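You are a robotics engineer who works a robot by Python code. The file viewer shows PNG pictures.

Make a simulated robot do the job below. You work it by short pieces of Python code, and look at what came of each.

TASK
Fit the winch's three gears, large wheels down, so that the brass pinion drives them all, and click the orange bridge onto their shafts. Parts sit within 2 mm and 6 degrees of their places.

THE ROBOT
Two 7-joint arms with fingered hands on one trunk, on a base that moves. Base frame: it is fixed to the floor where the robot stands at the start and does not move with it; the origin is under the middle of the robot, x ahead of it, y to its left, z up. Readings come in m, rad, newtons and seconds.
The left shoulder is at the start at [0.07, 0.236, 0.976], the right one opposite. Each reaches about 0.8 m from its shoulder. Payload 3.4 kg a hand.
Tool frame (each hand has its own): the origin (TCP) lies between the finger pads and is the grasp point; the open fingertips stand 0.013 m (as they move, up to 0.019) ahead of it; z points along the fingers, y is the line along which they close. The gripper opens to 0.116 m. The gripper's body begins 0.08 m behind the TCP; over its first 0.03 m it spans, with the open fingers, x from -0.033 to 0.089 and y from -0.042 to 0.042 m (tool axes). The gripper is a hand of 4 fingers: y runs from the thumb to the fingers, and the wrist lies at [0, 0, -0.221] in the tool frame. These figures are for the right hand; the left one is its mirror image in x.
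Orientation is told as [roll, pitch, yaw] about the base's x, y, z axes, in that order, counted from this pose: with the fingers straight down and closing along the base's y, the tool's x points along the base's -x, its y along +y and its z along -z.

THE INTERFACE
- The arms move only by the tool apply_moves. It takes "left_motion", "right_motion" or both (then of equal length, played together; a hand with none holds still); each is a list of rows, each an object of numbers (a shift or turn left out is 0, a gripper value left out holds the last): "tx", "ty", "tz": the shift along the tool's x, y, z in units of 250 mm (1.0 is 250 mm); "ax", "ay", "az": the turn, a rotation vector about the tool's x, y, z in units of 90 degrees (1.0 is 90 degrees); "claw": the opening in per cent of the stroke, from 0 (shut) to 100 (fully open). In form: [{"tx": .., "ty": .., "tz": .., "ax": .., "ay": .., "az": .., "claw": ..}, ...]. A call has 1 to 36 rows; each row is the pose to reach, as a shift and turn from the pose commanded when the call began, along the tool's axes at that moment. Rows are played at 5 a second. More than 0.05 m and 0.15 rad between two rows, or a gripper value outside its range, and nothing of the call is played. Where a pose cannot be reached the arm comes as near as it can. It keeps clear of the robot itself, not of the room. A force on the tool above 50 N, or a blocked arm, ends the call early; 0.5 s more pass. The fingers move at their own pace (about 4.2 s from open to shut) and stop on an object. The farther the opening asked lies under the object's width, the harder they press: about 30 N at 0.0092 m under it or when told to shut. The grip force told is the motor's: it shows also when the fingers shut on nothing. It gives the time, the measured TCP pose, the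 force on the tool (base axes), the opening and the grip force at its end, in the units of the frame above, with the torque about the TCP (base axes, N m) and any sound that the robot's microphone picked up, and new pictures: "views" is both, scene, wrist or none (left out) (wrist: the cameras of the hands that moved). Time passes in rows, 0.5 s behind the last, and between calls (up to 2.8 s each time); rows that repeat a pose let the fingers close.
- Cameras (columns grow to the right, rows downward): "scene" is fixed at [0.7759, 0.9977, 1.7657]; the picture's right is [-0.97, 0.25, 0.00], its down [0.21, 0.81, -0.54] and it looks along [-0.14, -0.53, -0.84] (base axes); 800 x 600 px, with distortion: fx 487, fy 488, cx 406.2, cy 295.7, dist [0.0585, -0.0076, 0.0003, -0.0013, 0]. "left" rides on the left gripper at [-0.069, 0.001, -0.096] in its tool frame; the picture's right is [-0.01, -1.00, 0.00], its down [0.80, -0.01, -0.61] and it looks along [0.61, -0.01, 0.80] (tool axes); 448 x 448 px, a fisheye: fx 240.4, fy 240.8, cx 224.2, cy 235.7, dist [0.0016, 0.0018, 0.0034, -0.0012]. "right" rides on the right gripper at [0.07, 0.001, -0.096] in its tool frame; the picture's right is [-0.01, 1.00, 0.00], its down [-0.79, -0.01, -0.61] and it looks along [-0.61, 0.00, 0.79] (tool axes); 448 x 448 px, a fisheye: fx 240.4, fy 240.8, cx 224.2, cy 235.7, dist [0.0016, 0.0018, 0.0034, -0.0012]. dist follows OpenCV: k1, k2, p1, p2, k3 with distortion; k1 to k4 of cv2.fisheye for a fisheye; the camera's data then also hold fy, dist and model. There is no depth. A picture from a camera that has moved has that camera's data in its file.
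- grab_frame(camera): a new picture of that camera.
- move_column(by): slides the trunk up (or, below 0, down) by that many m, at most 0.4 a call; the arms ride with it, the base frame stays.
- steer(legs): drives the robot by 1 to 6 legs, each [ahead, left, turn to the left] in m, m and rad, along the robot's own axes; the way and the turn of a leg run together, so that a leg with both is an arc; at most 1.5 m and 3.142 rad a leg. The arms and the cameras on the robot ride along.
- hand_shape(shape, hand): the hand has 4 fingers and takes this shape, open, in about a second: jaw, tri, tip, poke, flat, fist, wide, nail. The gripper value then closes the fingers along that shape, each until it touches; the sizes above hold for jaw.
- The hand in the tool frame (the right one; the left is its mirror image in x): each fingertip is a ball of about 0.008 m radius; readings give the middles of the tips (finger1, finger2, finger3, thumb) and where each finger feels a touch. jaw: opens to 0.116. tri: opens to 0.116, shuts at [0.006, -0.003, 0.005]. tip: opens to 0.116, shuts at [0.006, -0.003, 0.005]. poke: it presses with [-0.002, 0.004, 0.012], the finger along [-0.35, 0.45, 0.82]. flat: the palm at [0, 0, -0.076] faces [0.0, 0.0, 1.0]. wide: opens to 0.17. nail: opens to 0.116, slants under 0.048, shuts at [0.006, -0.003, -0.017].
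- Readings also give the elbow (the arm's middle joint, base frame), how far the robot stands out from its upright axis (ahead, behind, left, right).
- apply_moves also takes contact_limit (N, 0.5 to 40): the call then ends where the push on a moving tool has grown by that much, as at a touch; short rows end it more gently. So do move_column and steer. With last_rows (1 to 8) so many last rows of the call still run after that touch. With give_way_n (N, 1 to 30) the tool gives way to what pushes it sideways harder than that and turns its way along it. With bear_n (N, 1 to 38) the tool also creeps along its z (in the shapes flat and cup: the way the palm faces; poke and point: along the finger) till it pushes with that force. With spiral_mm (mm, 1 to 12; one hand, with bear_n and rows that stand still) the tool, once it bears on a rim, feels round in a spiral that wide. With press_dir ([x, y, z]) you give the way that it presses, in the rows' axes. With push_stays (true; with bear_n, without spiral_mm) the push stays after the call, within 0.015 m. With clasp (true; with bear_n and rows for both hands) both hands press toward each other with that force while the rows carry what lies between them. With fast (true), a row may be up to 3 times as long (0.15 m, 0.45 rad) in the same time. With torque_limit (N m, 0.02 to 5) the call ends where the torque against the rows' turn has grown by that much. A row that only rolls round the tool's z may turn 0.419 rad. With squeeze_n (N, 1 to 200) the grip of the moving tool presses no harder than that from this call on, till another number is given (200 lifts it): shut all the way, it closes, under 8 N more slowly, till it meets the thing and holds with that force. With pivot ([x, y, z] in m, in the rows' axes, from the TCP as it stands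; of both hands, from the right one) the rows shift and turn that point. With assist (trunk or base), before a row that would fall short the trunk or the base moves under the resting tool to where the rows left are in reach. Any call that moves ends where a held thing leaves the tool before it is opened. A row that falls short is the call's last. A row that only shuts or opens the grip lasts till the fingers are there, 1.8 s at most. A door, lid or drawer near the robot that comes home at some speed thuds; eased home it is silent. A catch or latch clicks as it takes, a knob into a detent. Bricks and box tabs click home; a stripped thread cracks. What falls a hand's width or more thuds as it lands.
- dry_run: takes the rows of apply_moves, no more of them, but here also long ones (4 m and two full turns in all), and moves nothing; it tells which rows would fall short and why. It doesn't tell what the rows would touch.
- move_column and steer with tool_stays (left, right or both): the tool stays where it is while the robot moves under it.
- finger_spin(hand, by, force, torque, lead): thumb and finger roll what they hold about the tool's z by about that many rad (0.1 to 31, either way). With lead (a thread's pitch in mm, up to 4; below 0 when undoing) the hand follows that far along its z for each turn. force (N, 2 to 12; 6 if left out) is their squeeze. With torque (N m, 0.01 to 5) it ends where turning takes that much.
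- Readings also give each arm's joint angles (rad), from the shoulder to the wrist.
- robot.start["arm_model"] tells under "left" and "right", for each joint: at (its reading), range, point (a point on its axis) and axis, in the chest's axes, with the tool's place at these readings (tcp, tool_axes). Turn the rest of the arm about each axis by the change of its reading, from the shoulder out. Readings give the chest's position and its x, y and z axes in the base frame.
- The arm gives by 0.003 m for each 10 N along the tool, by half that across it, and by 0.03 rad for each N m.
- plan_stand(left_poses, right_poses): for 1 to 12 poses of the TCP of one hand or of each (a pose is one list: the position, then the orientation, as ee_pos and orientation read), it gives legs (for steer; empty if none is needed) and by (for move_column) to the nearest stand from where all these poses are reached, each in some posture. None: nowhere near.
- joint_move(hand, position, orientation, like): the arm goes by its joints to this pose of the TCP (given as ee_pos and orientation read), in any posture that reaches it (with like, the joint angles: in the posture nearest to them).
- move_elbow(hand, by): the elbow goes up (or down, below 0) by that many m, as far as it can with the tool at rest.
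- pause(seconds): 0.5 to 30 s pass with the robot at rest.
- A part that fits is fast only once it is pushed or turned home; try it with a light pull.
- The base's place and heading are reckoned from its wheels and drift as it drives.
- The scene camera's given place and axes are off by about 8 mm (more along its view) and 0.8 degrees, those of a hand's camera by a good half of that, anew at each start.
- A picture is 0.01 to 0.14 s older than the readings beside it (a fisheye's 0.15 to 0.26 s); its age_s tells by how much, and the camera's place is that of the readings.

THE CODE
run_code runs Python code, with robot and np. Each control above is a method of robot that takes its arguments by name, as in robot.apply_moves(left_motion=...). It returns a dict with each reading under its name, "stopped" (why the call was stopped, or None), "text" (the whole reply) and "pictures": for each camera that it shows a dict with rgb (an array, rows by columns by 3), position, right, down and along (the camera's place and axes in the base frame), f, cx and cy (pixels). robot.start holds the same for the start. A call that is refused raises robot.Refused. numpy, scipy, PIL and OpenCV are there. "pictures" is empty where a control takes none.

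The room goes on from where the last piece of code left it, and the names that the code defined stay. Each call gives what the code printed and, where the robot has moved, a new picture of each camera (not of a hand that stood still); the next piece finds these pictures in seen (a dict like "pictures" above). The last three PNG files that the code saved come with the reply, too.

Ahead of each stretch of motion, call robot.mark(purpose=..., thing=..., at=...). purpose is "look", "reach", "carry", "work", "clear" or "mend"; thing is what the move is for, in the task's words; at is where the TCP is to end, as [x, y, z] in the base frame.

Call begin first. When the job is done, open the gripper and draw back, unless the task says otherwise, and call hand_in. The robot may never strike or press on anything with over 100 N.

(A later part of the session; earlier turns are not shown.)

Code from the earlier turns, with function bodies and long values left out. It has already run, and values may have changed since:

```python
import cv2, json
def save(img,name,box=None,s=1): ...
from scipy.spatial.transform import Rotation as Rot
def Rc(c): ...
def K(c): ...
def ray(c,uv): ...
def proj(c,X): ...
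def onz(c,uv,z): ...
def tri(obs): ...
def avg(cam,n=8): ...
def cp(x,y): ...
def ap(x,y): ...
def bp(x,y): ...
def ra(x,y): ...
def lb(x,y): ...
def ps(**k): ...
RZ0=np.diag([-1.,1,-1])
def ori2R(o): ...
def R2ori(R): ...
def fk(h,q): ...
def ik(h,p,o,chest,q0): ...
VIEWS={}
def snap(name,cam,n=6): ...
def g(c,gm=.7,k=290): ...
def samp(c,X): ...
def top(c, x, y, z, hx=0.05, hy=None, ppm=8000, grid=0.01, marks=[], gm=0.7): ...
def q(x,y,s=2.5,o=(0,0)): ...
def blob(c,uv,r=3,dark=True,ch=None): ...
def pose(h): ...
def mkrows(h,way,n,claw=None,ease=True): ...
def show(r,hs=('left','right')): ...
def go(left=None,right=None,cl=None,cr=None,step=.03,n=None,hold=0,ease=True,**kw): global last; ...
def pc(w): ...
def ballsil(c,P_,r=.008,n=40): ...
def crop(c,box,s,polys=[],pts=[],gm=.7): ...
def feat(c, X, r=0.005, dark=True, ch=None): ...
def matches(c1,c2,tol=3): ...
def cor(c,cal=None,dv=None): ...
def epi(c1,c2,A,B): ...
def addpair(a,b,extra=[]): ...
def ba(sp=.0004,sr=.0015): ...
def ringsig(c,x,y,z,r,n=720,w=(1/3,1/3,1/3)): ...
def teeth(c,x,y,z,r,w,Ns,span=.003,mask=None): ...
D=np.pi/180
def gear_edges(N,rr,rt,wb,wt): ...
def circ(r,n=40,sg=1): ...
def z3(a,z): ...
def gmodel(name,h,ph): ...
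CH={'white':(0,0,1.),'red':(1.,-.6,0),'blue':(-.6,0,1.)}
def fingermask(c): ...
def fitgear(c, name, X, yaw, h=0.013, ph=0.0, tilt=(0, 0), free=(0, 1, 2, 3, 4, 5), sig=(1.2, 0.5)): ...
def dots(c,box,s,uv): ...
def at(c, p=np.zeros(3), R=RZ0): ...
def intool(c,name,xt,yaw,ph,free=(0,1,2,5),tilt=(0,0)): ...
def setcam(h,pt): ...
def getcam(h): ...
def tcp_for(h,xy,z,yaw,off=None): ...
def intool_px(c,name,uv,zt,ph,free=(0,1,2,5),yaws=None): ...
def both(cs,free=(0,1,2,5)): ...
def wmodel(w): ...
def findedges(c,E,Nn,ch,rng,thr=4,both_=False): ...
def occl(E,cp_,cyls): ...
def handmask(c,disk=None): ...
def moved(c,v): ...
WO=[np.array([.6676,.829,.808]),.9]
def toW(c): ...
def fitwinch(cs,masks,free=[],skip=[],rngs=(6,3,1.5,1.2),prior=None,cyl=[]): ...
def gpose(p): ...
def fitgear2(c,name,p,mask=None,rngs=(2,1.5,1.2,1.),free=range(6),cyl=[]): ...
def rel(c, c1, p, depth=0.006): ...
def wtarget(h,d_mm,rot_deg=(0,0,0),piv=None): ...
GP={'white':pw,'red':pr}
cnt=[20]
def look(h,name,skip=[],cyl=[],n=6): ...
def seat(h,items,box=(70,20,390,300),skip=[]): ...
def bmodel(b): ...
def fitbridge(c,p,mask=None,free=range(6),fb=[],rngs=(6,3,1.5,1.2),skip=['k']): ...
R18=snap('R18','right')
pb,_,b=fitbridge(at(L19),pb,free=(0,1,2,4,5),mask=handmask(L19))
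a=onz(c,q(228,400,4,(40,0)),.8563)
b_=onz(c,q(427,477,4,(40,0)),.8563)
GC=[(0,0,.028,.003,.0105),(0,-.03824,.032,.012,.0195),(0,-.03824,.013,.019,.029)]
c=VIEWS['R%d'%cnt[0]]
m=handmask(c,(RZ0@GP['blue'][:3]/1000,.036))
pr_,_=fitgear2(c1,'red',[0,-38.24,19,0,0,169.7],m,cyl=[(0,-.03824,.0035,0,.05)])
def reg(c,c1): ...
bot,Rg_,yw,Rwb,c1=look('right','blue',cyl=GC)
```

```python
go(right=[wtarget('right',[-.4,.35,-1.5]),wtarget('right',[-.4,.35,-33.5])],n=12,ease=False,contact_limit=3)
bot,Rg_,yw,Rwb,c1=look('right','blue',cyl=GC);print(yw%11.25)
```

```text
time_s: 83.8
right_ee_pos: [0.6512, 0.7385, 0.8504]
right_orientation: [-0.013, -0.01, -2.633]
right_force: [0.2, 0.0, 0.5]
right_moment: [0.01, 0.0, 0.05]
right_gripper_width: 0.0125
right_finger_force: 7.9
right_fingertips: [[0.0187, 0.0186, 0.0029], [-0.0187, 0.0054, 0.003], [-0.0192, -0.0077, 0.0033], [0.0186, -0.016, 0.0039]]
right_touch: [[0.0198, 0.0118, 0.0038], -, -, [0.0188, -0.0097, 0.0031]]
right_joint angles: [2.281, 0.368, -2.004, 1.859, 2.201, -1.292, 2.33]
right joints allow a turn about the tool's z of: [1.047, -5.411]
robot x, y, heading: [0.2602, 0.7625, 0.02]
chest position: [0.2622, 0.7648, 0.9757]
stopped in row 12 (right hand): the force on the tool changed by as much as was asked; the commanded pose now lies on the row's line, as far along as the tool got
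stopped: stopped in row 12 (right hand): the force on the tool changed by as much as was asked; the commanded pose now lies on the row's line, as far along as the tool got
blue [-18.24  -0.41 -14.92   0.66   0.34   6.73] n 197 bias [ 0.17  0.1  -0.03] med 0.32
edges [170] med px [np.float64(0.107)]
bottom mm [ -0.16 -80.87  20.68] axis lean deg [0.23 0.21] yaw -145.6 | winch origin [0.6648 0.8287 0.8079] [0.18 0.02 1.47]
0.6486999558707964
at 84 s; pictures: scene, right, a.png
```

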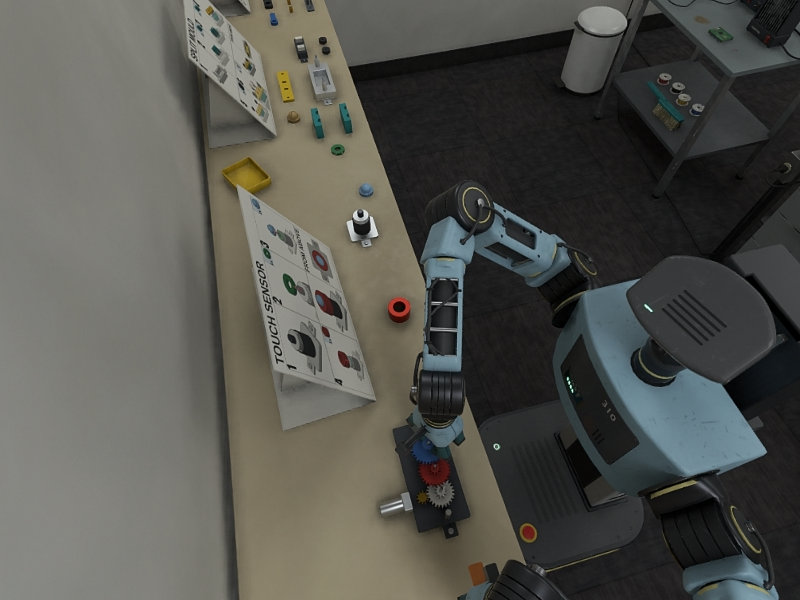

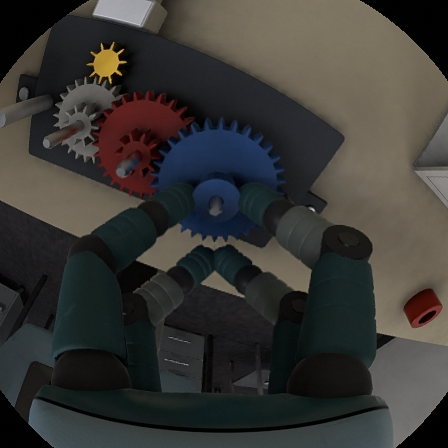

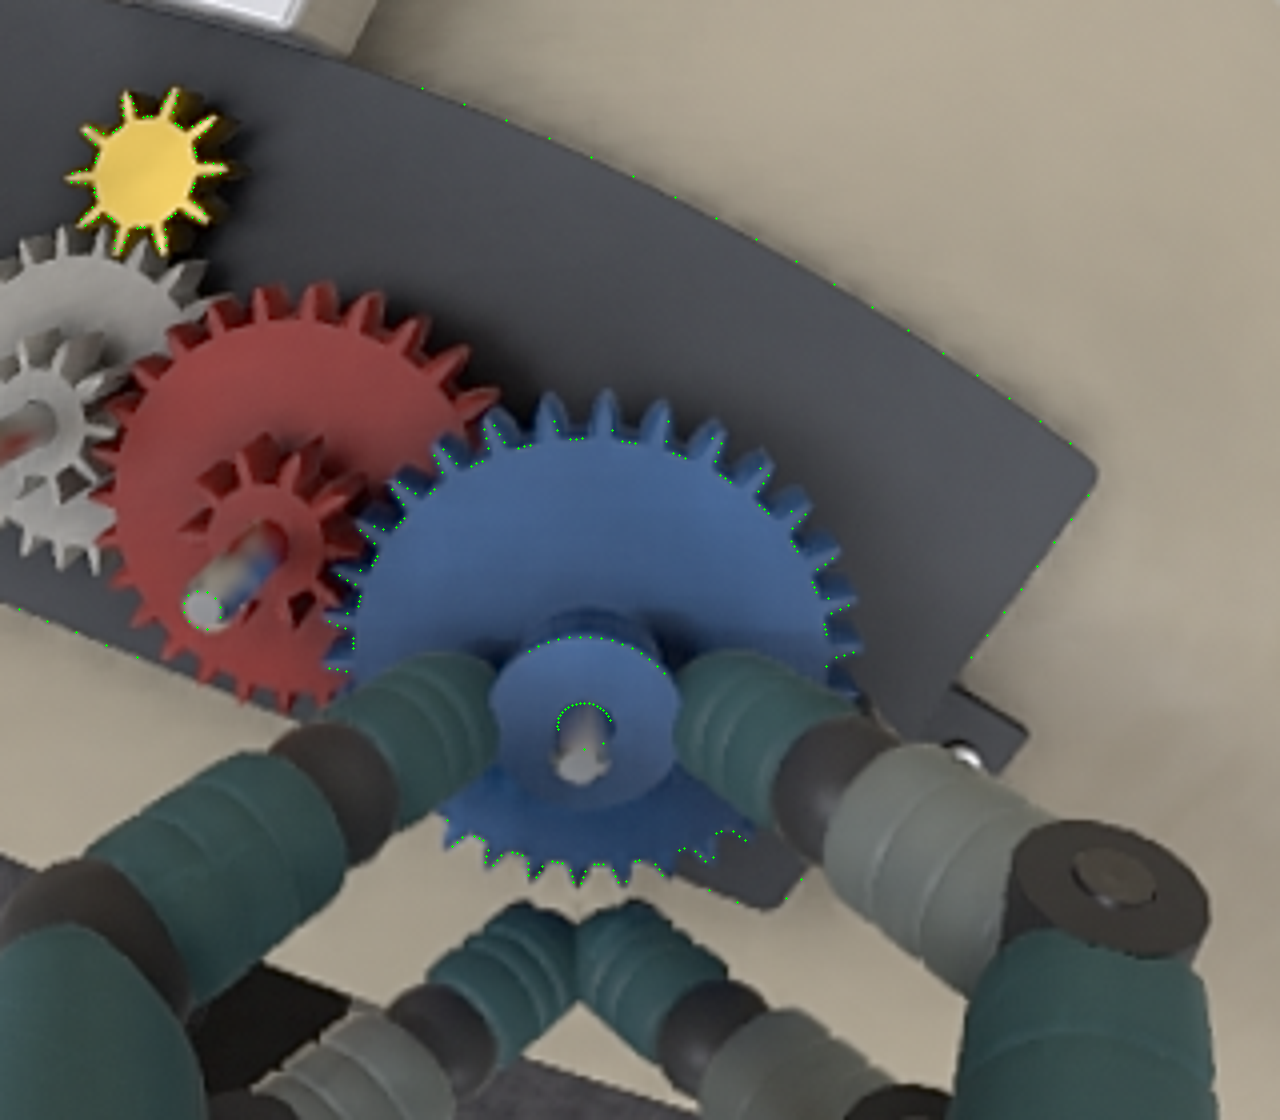

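```python
robot.mark(purpose='clear',thing='blue gear',at=[0.62,0.53,0.93])
rows=[{'claw':pc(.036)}]+mkrows('right',[wtarget('right',[0,0,42])],4)
last=robot.apply_moves(right_motion=rows+rows[-1:]);show(last,['right'])
CH['red']=(1.,-.6,0)
o,c1=seat('right',[('white',[0,0,10,0,0,-67.5]),('red',[0,-38.24,19,0,0,169.7]),('blue',[0,-80.5,28,0,0,.5])],box=(30,10,330,230),skip=[])
save(crop(VIEWS['R%d'%cnt[0]],(70,40,280,220),6),'b.png')
```

```text
time_s: 86.5
right_ee_pos: [0.6526, 0.7406, 0.8925]
right_orientation: [-0.013, -0.01, -2.633]
right_force: [-0.1, -0.5, 0.4]
right_moment: [0.0, 0.01, -0.01]
right_gripper_width: 0.0365
right_finger_force: 0.0
right_fingertips: [[0.0195, 0.0257, 0.0044], [-0.0191, 0.0251, 0.0043], [-0.0187, -0.0262, 0.0041], [0.0193, -0.026, 0.0046]]
right_joint angles: [2.325, 0.379, -1.941, 1.801, 2.257, -1.393, 2.307]
right joints allow a turn about the tool's z of: [1.047, -5.411]
robot x, y, heading: [0.2602, 0.7625, 0.02]
chest position: [0.2623, 0.7646, 0.9757]
edges [209] med px [np.float64(0.101)]
white [ -0.25   0.46   9.13   0.03  -0.01 -67.8 ] n 193 bias [ 0.09 -0.05  0.  ] med 0.19
red [ -0.6  -38.03  18.02  -0.08   0.06 169.61] n 223 bias [0.17 0.02 0.  ] med 0.27
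blue [ -0.53 -80.39  27.21   0.58  -0.09   0.62] n 205 bias [0.34 0.04 0.  ] med 0.46
at 87 s; pictures: scene, right, a.png, b.png
```

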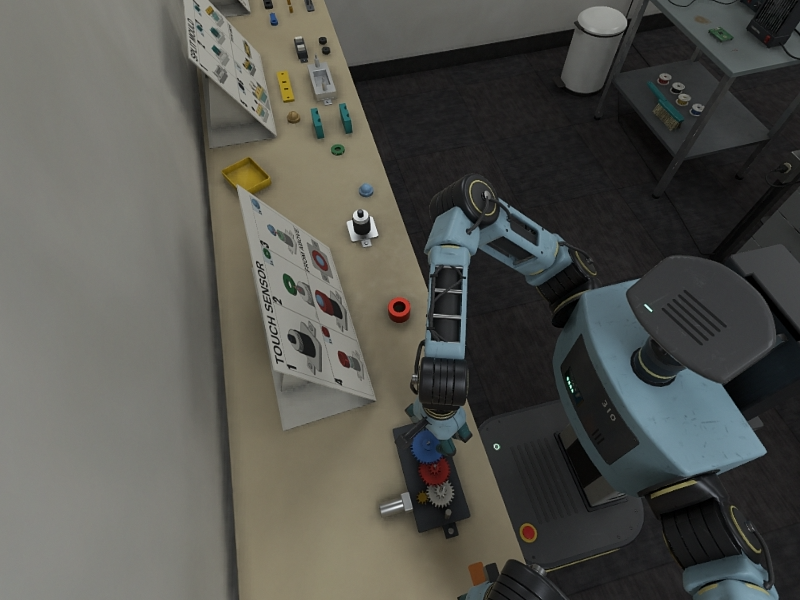

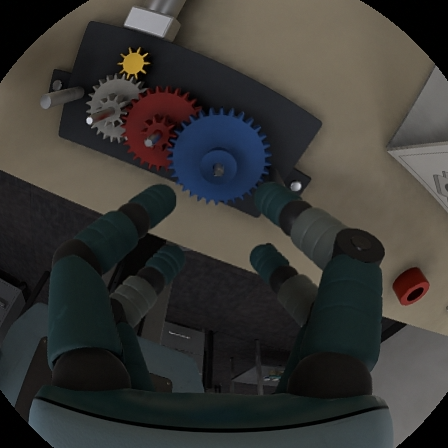

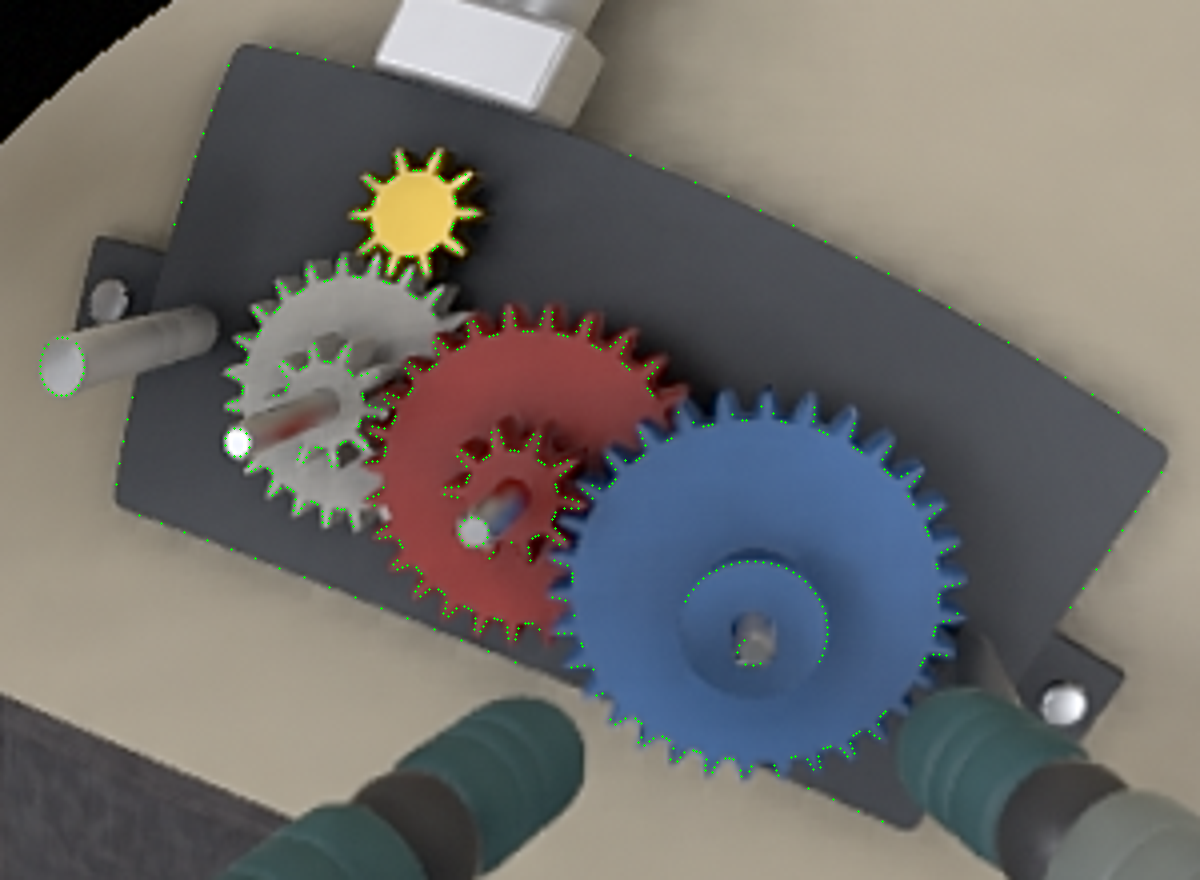

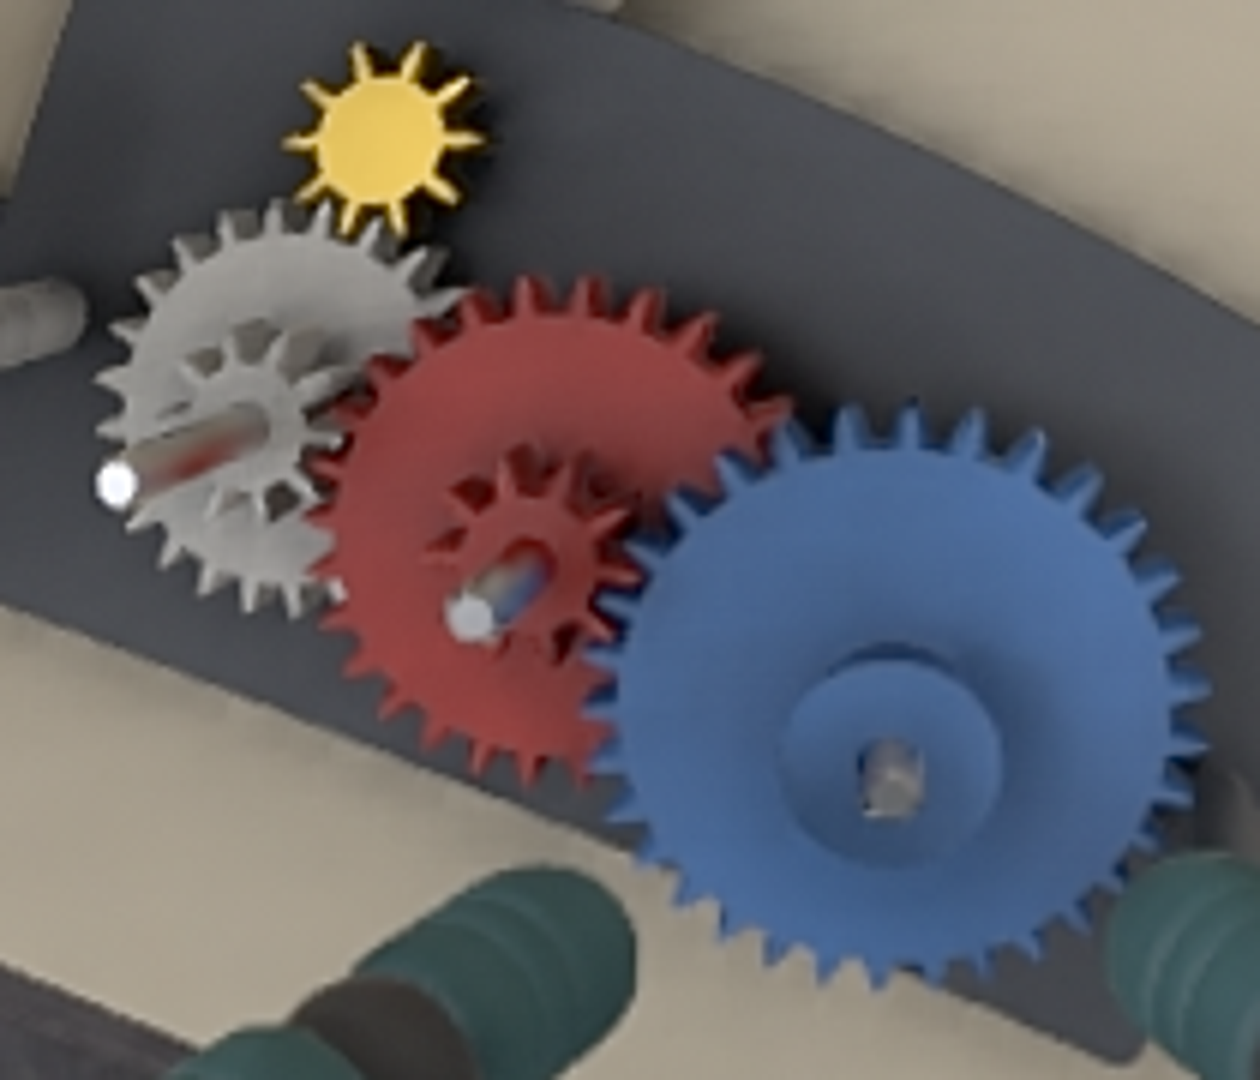

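```python
robot.mark(purpose='carry',thing='orange bridge',at=[0.6691,0.7551,0.870])
go(right=[([.645,.69,.91],None),([.62,.52,.93],[0,0,-150*D])],left=[([.668,.785,.895],[0,0,91.45*D]),([.6691,.7551,.885],[0,0,91.45*D])],n=12,hold=2)
WO[0]=np.array([.667,.829,.806]);WO[1]=.9
def lookb(skip=['ws','rs','bs','wc','rc','bc']):
    global pb
    cnt[0]+=1;c=snap('L%d'%cnt[0],'left',8);m=handmask(c);cc=at(c)
    pb,uv,_=fitbridge(cc,pb,free=(0,1,2,4,5),mask=m,rngs=(4,2,1.5,1.2))
    t,R=gpose(pb);yy=np.linspace(-.137,.05,30);poly=np.r_[np.c_[yy*0-.013,yy],np.c_[yy*0+.013,yy[::-1]]]
    cv2.fillPoly(m,[proj(cc,z3(poly,0)@R.T+t).astype(np.int32)],1)
    cw,_,uw=fitwinch([toW(cor(c))],[m],skip=skip,rngs=(8,4,2,1.2),cyl=GC+[(0,-.0805,.036,.021,.028)]);c1=cw[0]
    Q=Rc(c1)@Rc(cc).T;t=c1['position']+Q@(t-cc['position']);R=Q@R
    H=np.array([t+R@[0,y/1000,-.005] for y in (0,-38.24,-80.5)])*1000-[[0,0,0],[0,-38.24,0],[0,-80.5,0]]
    print('hole offsets / underside z (w,r,b):\n',H.round(2),'rot',(Rot.from_matrix(R).as_rotvec()/D).round(2),'winch rot in base',(Rot.from_matrix(c['R']@RZ0@Q.T).as_rotvec()/D).round(2))
    save(dots(c,(90,0,350,310),4,np.r_[uv,uw[0]]),'a.png');return H,R,c,c1
H,Rb,c,c1=lookb()
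save(crop(c,(185,50,255,170),9),'b.png')
```

```text
time_s: 90.3
left_ee_pos: [0.6715, 0.7544, 0.884]
left_orientation: [-0.003, 0.0, 1.595]
left_force: [0.2, 0.0, -0.8]
left_mean force: [-0.07, -0.16, -0.23]
left_moment: [-0.03, -0.03, -0.01]
left_gripper_width: 0.0063
left_finger_force: 18.1
left_fingertips: [[-0.0186, 0.0119, 0.0043], [0.0192, 0.0054, 0.0043], [0.0195, -0.0047, 0.0046], [-0.0189, -0.0122, 0.0035]]
left_touch: [[-0.019, 0.0072, 0.0044], -, -, [-0.0188, -0.0074, 0.0034]]
left_joint angles: [2.162, 0.215, -1.812, 1.602, -0.997, 1.47, 1.29]
right_ee_pos: [0.6201, 0.517, 0.9299]
right_orientation: [-0.005, 0.003, -2.614]
right_force: [-0.3, 0.7, 0.0]
right_mean force: [0.0, 0.03, 0.02]
right_moment: [0.02, 0.02, 0.02]
right_gripper_width: 0.0365
right_finger_force: 0.1
right_fingertips: [[0.0195, 0.0257, 0.0044], [-0.0191, 0.0251, 0.0043], [-0.0187, -0.0262, 0.0041], [0.0193, -0.026, 0.0046]]
right_joint angles: [2.574, 1.147, -2.068, 2.117, 2.122, -1.745, 1.983]
left joints allow a turn about the tool's z of: [4.363, -2.269]
right joints allow a turn about the tool's z of: [1.047, -5.061]
robot x, y, heading: [0.2603, 0.7625, 0.02]
chest position: [0.2621, 0.7628, 0.9743]
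stopped: None
bridge [ 73.43   0.13 -14.91   0.     0.62 -90.66] sd [0.03 0.02 0.14 0.07 0.03] n 108 {} med 0.22
edges [144] med px [np.float64(0.194)]
hole offsets / underside z (w,r,b):
 [[ 2.19 -1.79 58.33]
 [ 2.04 -1.79 58.64]
 [ 1.89 -1.79 58.98]] rot [-0.46  0.01 -0.21] winch rot in base [-0.15 -0.19  0.94]
at 90 s; pictures: scene, right, left, a.png, b.png
```

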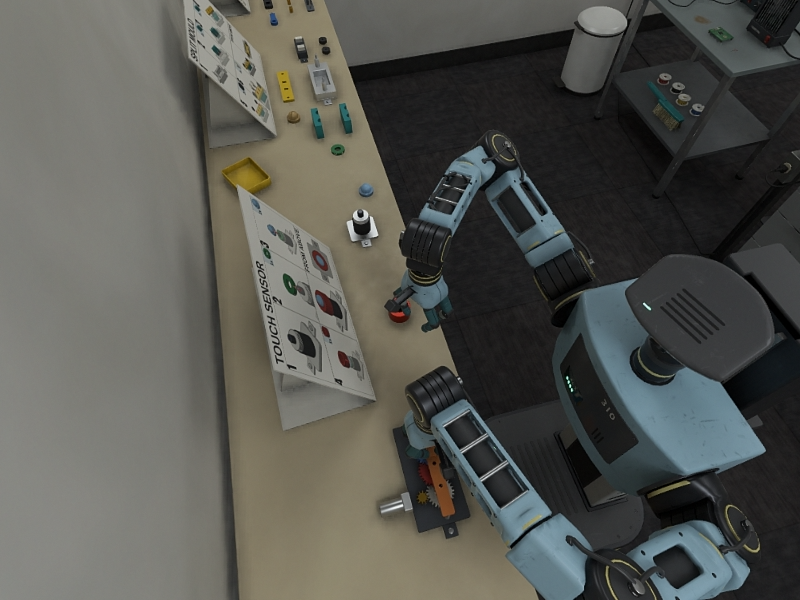

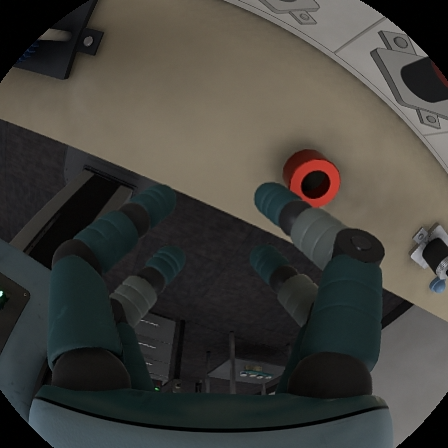

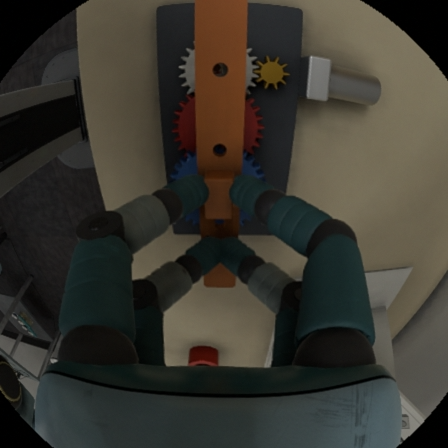

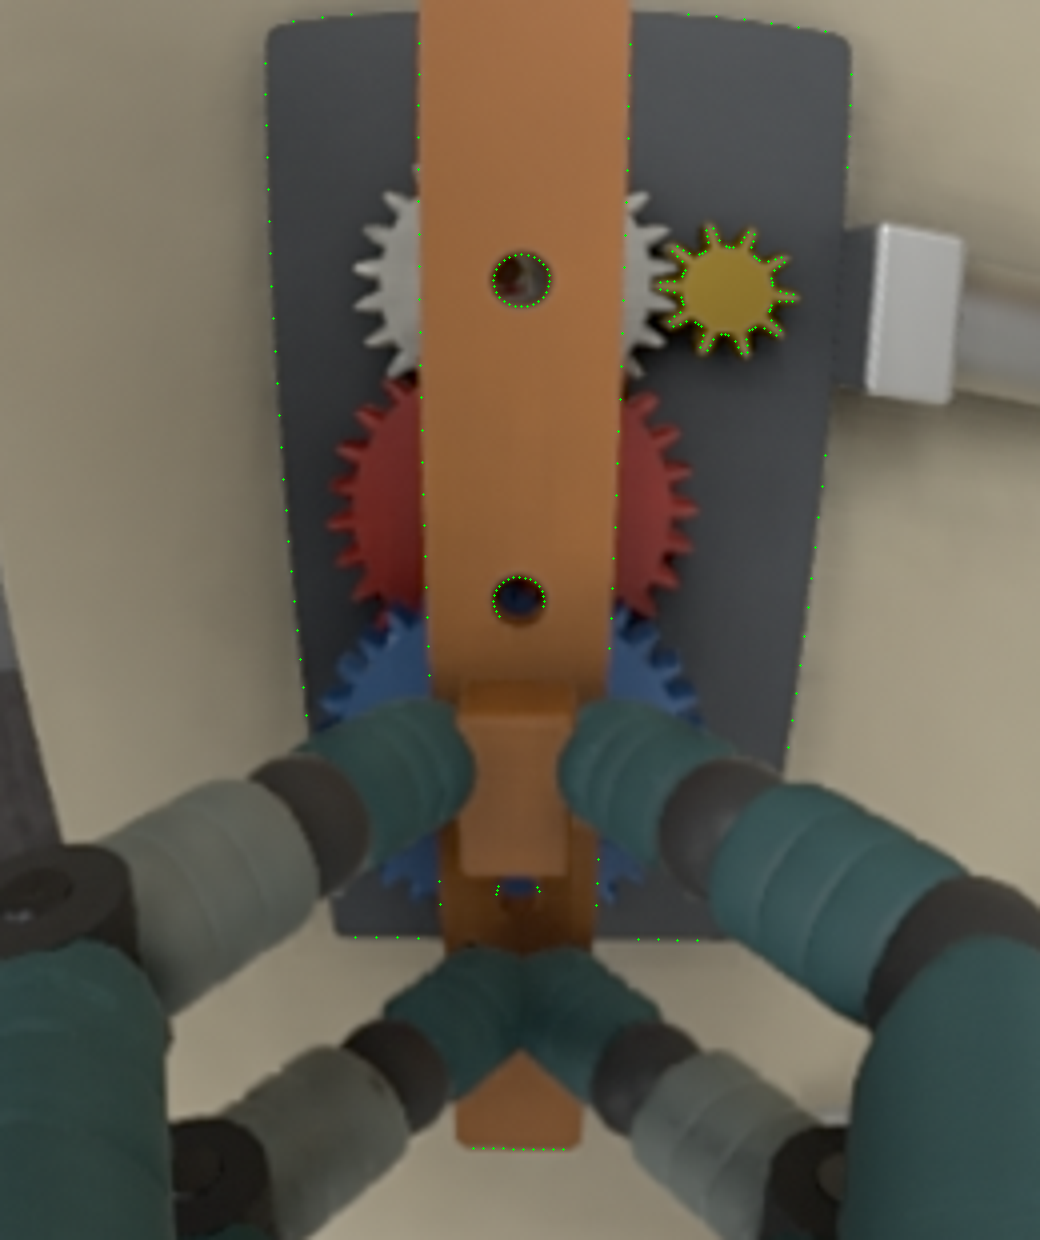

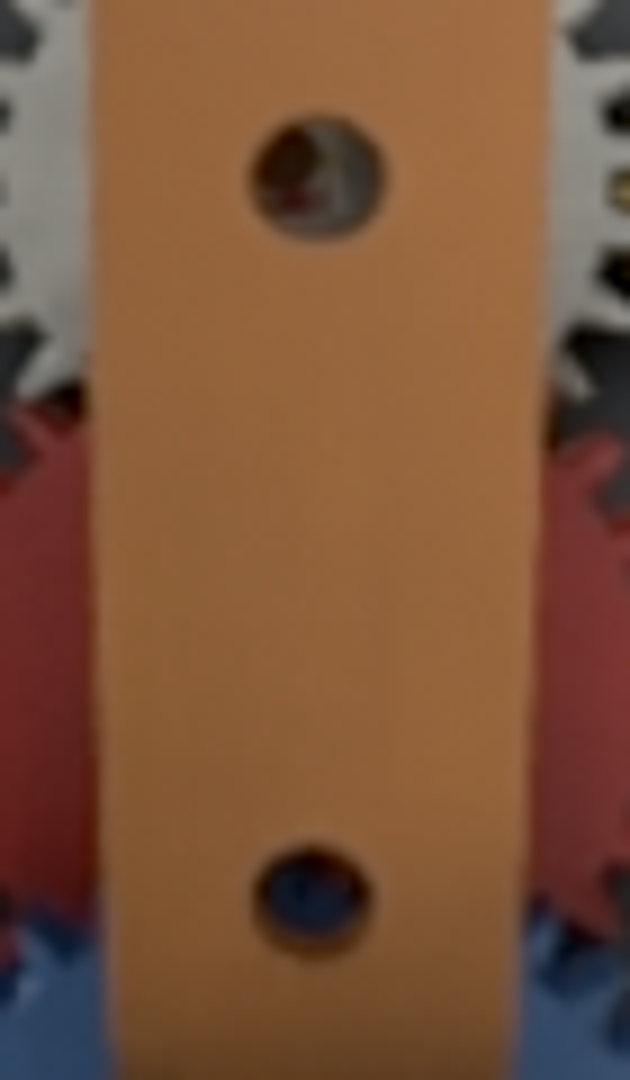

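```python
reg(c,c1);PV=[-.035,0,.02]
go(left=[wtarget('left',[-2.04,1.79,-6.8],(.45,0,.21),PV)],n=3,hold=1)
H,Rb,c,c1=lookb()
save(crop(c,(185,50,255,170),9,gm=.55),'b.png')
```

```text
WO [array([0.6665, 0.8281, 0.8062]), np.float64(0.8670835767156274)]
time_s: 91.7
left_ee_pos: [0.6668, 0.7555, 0.8766]
left_orientation: [-0.004, -0.007, 1.604]
left_force: [-0.8, -0.6, -0.4]
left_moment: [0.0, 0.02, 0.01]
left_gripper_width: 0.0063
left_finger_force: 18.1
left_fingertips: [[-0.0186, 0.0119, 0.0043], [0.0192, 0.0054, 0.0043], [0.0195, -0.0047, 0.0046], [-0.0189, -0.0122, 0.0035]]
left_touch: [[-0.0191, 0.0069, 0.003], -, -, [-0.0191, -0.0067, 0.0045]]
left_joint angles: [2.161, 0.216, -1.822, 1.628, -1.005, 1.456, 1.314]
left joints allow a turn about the tool's z of: [4.363, -2.269]
robot x, y, heading: [0.2603, 0.7625, 0.02]
chest position: [0.2621, 0.7626, 0.9743]
stopped: None
bridge [ 73.63   0.15 -14.96   0.     0.7  -90.63] sd [0.03 0.02 0.13 0.06 0.03] n 112 {} med 0.2
edges [143] med px [np.float64(0.182)]
hole offsets / underside z (w,r,b):
 [[-1.5   1.72 51.73]
 [-1.29  1.72 51.66]
 [-1.06  1.72 51.58]] rot [ 0.11 -0.07  0.32] winch rot in base [-0.4  -0.16  0.95]
at 92 s; pictures: scene, left, a.png, b.png
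```

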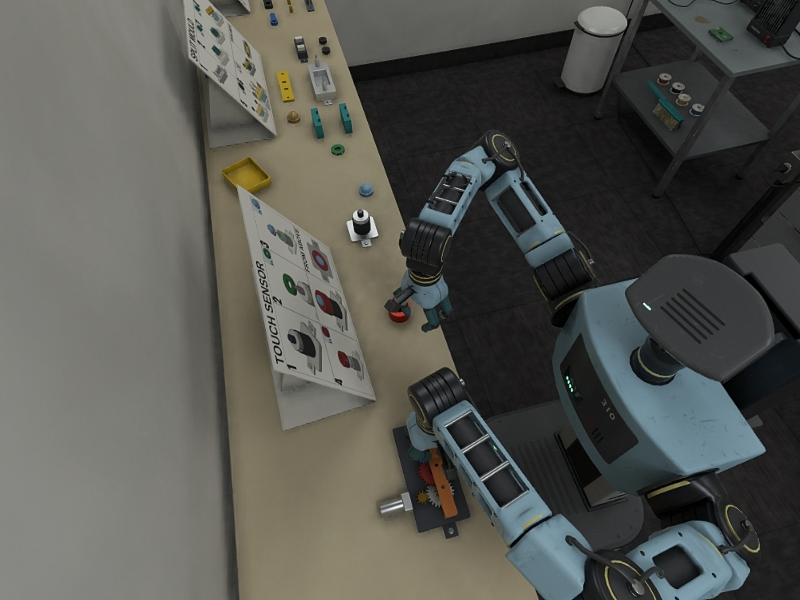

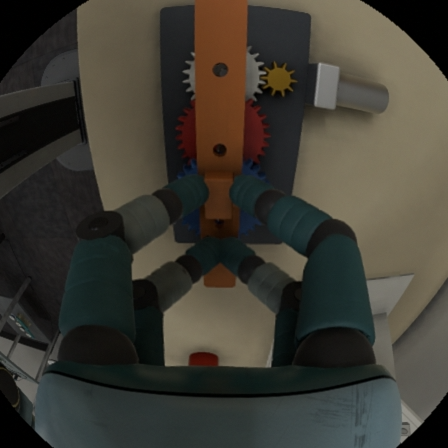

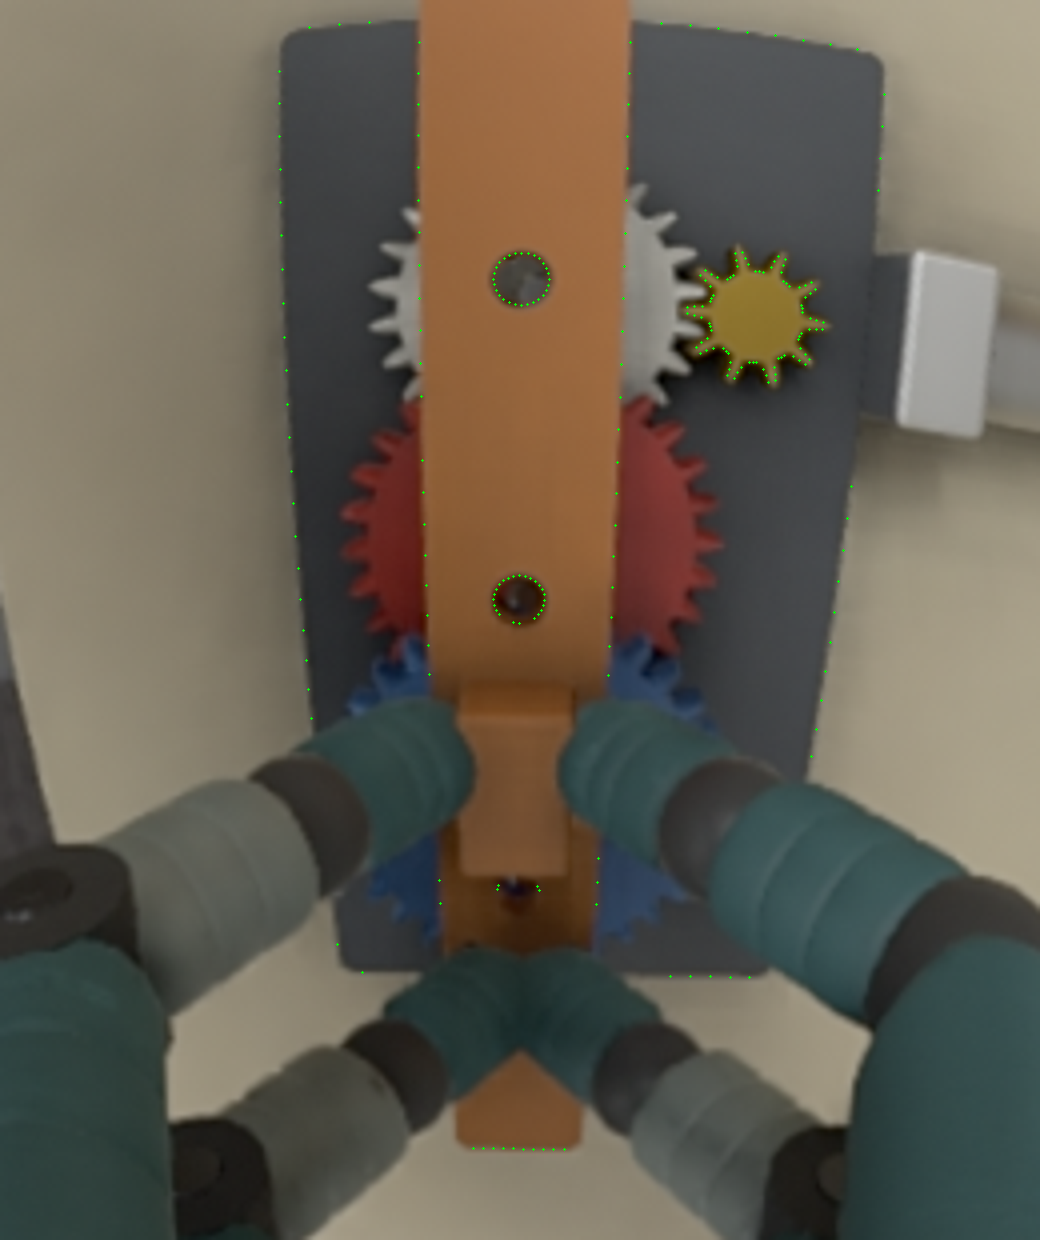

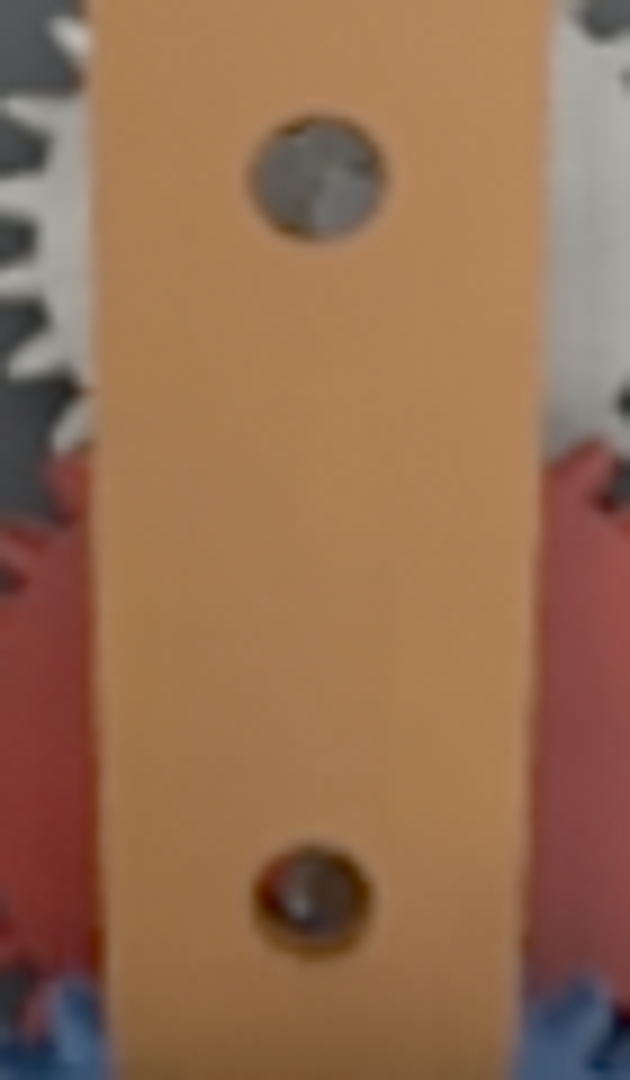

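```python
go(left=[wtarget('left',[1.0,-1.3,-.8],(0,0,-.2),PV)],n=2,hold=1)
H,Rb,c,c1=lookb()
save(crop(c,(185,50,255,170),9,gm=.55),'b.png')
```

```text
time_s: 92.4
left_ee_pos: [0.6702, 0.7564, 0.8763]
left_orientation: [-0.001, -0.011, 1.596]
left_force: [-0.7, -0.3, 0.4]
left_moment: [0.01, -0.02, 0.0]
left_gripper_width: 0.0063
left_finger_force: 18.5
left_fingertips: [[-0.0186, 0.0119, 0.0043], [0.0192, 0.0054, 0.0043], [0.0195, -0.0047, 0.0046], [-0.0189, -0.0122, 0.0035]]
left_touch: [[-0.0189, 0.0072, 0.0041], -, -, [-0.0192, -0.0075, 0.0043]]
left_joint angles: [2.157, 0.215, -1.822, 1.621, -1.007, 1.457, 1.302]
left joints allow a turn about the tool's z of: [4.363, -2.269]
robot x, y, heading: [0.2603, 0.7625, 0.02]
chest position: [0.2622, 0.7626, 0.9743]
stopped: None
bridge [ 73.63   0.14 -14.9    0.     0.67 -90.66] sd [0.03 0.02 0.13 0.06 0.03] n 111 {} med 0.2
edges [145] med px [np.float64(0.173)]
hole offsets / underside z (w,r,b):
 [[-0.69  1.06 51.72]
 [-0.74  1.07 51.63]
 [-0.8   1.07 51.53]] rot [ 0.14 -0.42 -0.07] winch rot in base [-0.18  0.36  0.86]
at 92 s; pictures: scene, a.png, b.png
```

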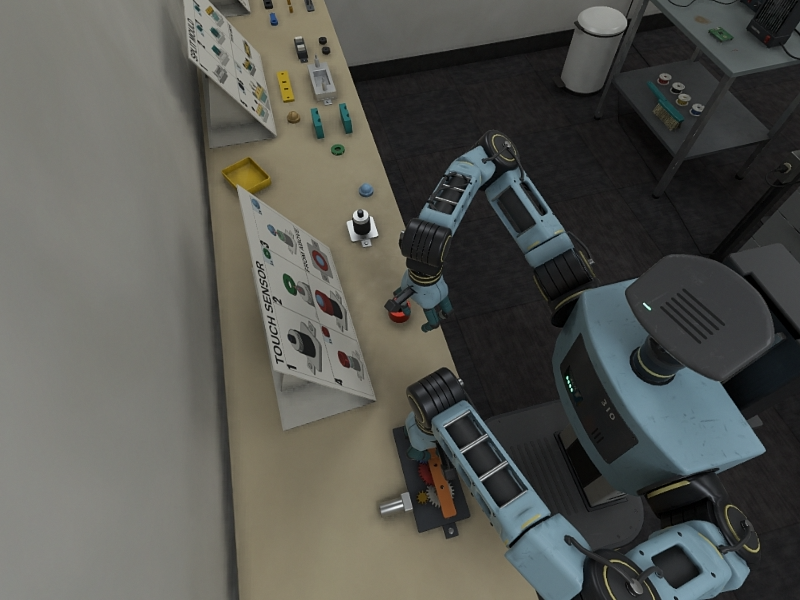

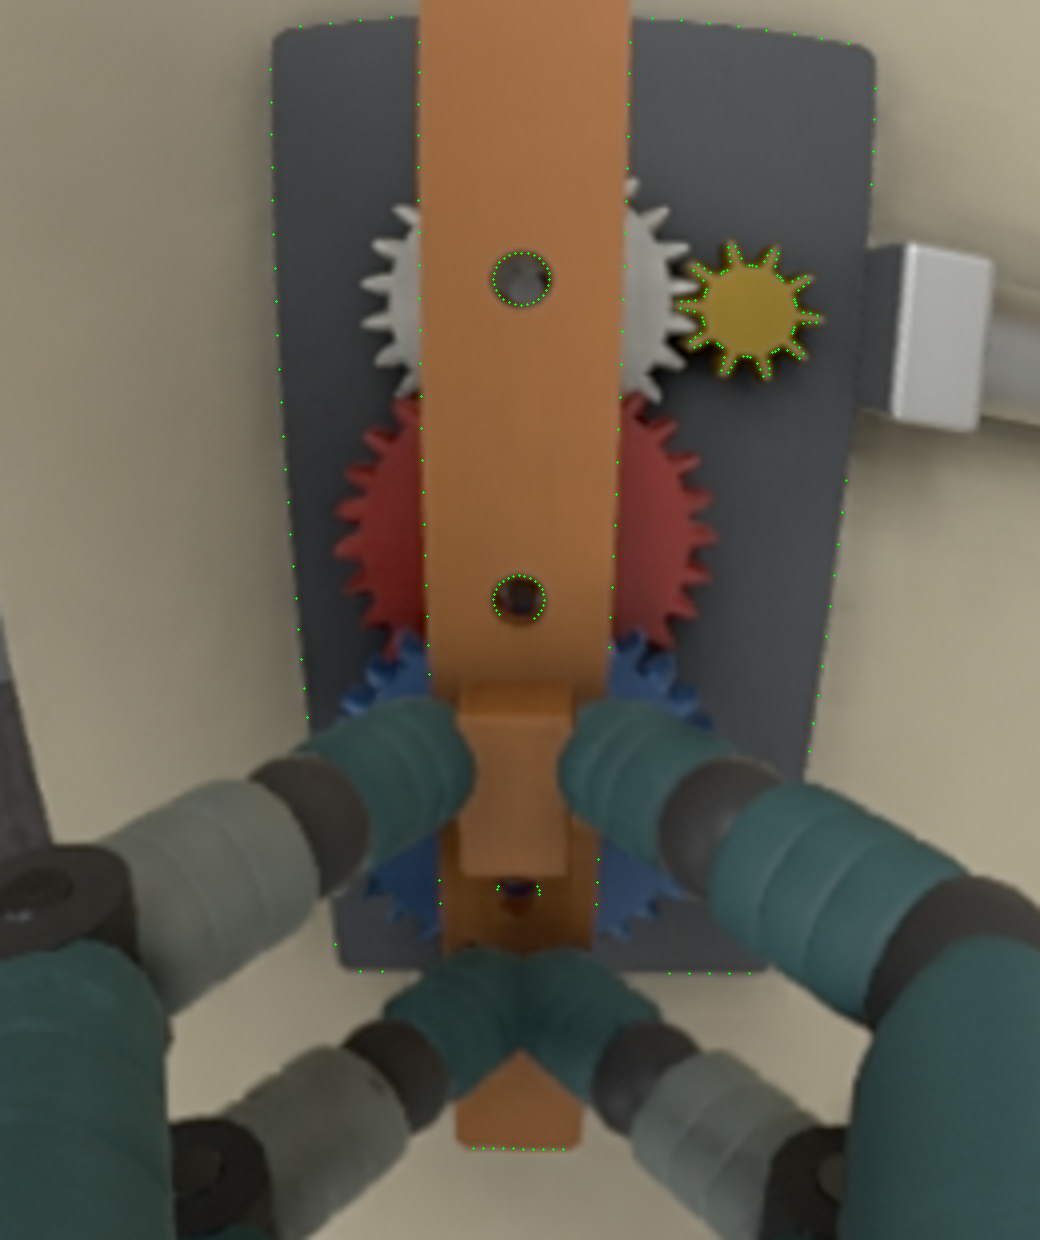

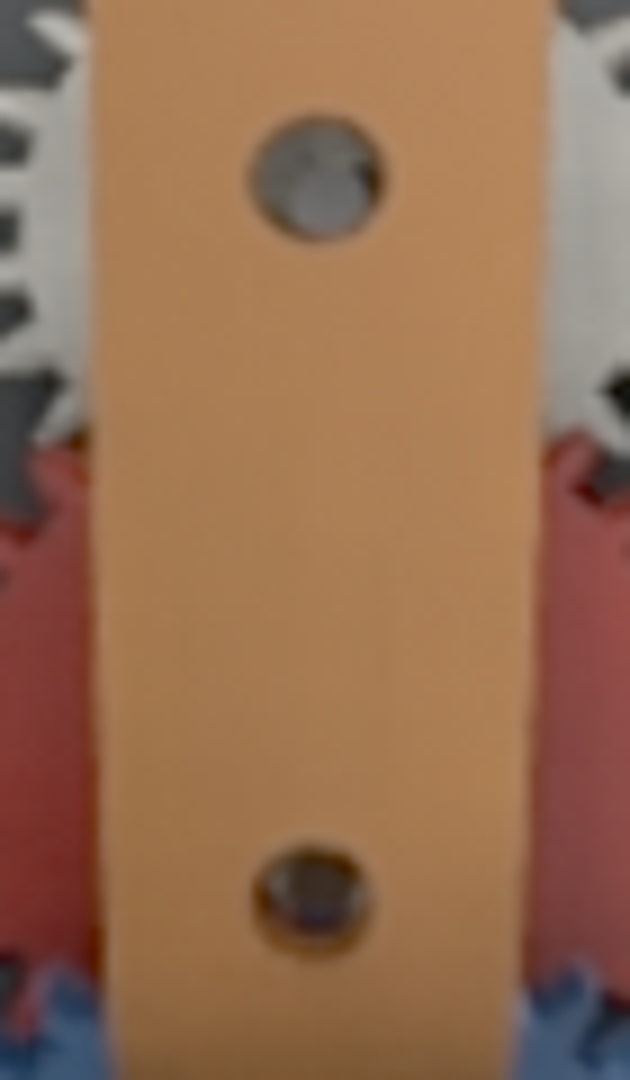

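```python
rows=[mkrows('left',[wtarget('left',[.5,-.85,z],(0,0,0),PV)],1)[0] for z in (-.5,-1.5,-3,-5,-7,-9.5)]
last=robot.apply_moves(left_motion=rows,contact_limit=4);show(last,['left'])
H,Rb,c,c1=lookb()
save(crop(c,(185,50,255,170),9,gm=.55),'b.png')
```

```text
time_s: 94.5
left_ee_pos: [0.6697, 0.7544, 0.8686]
left_orientation: [-0.001, -0.011, 1.596]
left_force: [-2.1, 0.7, -1.2]
left_moment: [-0.03, 0.02, 0.05]
left_gripper_width: 0.0063
left_finger_force: 18.3
left_fingertips: [[-0.0186, 0.0119, 0.0043], [0.0192, 0.0054, 0.0043], [0.0195, -0.0047, 0.0046], [-0.0186, -0.0106, 0.0044]]
left_touch: [[-0.0196, 0.0075, 0.0046], -, -, [-0.0186, -0.0069, 0.004]]
left_joint angles: [2.147, 0.211, -1.831, 1.627, -1.018, 1.443, 1.307]
left joints allow a turn about the tool's z of: [4.363, -2.269]
robot x, y, heading: [0.2602, 0.7625, 0.02]
chest position: [0.2617, 0.7627, 0.9742]
heard: snap
stopped in row 6 (left hand): the force on the tool changed by as much as was asked; the commanded pose now lies on the row's line, as far along as the tool got
bridge [ 73.71   0.47 -14.81   0.     0.84 -90.5 ] sd [0.03 0.02 0.12 0.06 0.02] n 120 {} med 0.2
edges [135] med px [np.float64(0.179)]
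hole offsets / underside z (w,r,b):
 [[-0.13  0.2  43.66]
 [-0.16  0.2  43.69]
 [-0.2   0.2  43.72]] rot [-0.05 -0.21 -0.05] winch rot in base [-0.16  0.15  0.99]
at 94 s; pictures: scene, left, a.png, b.png
```

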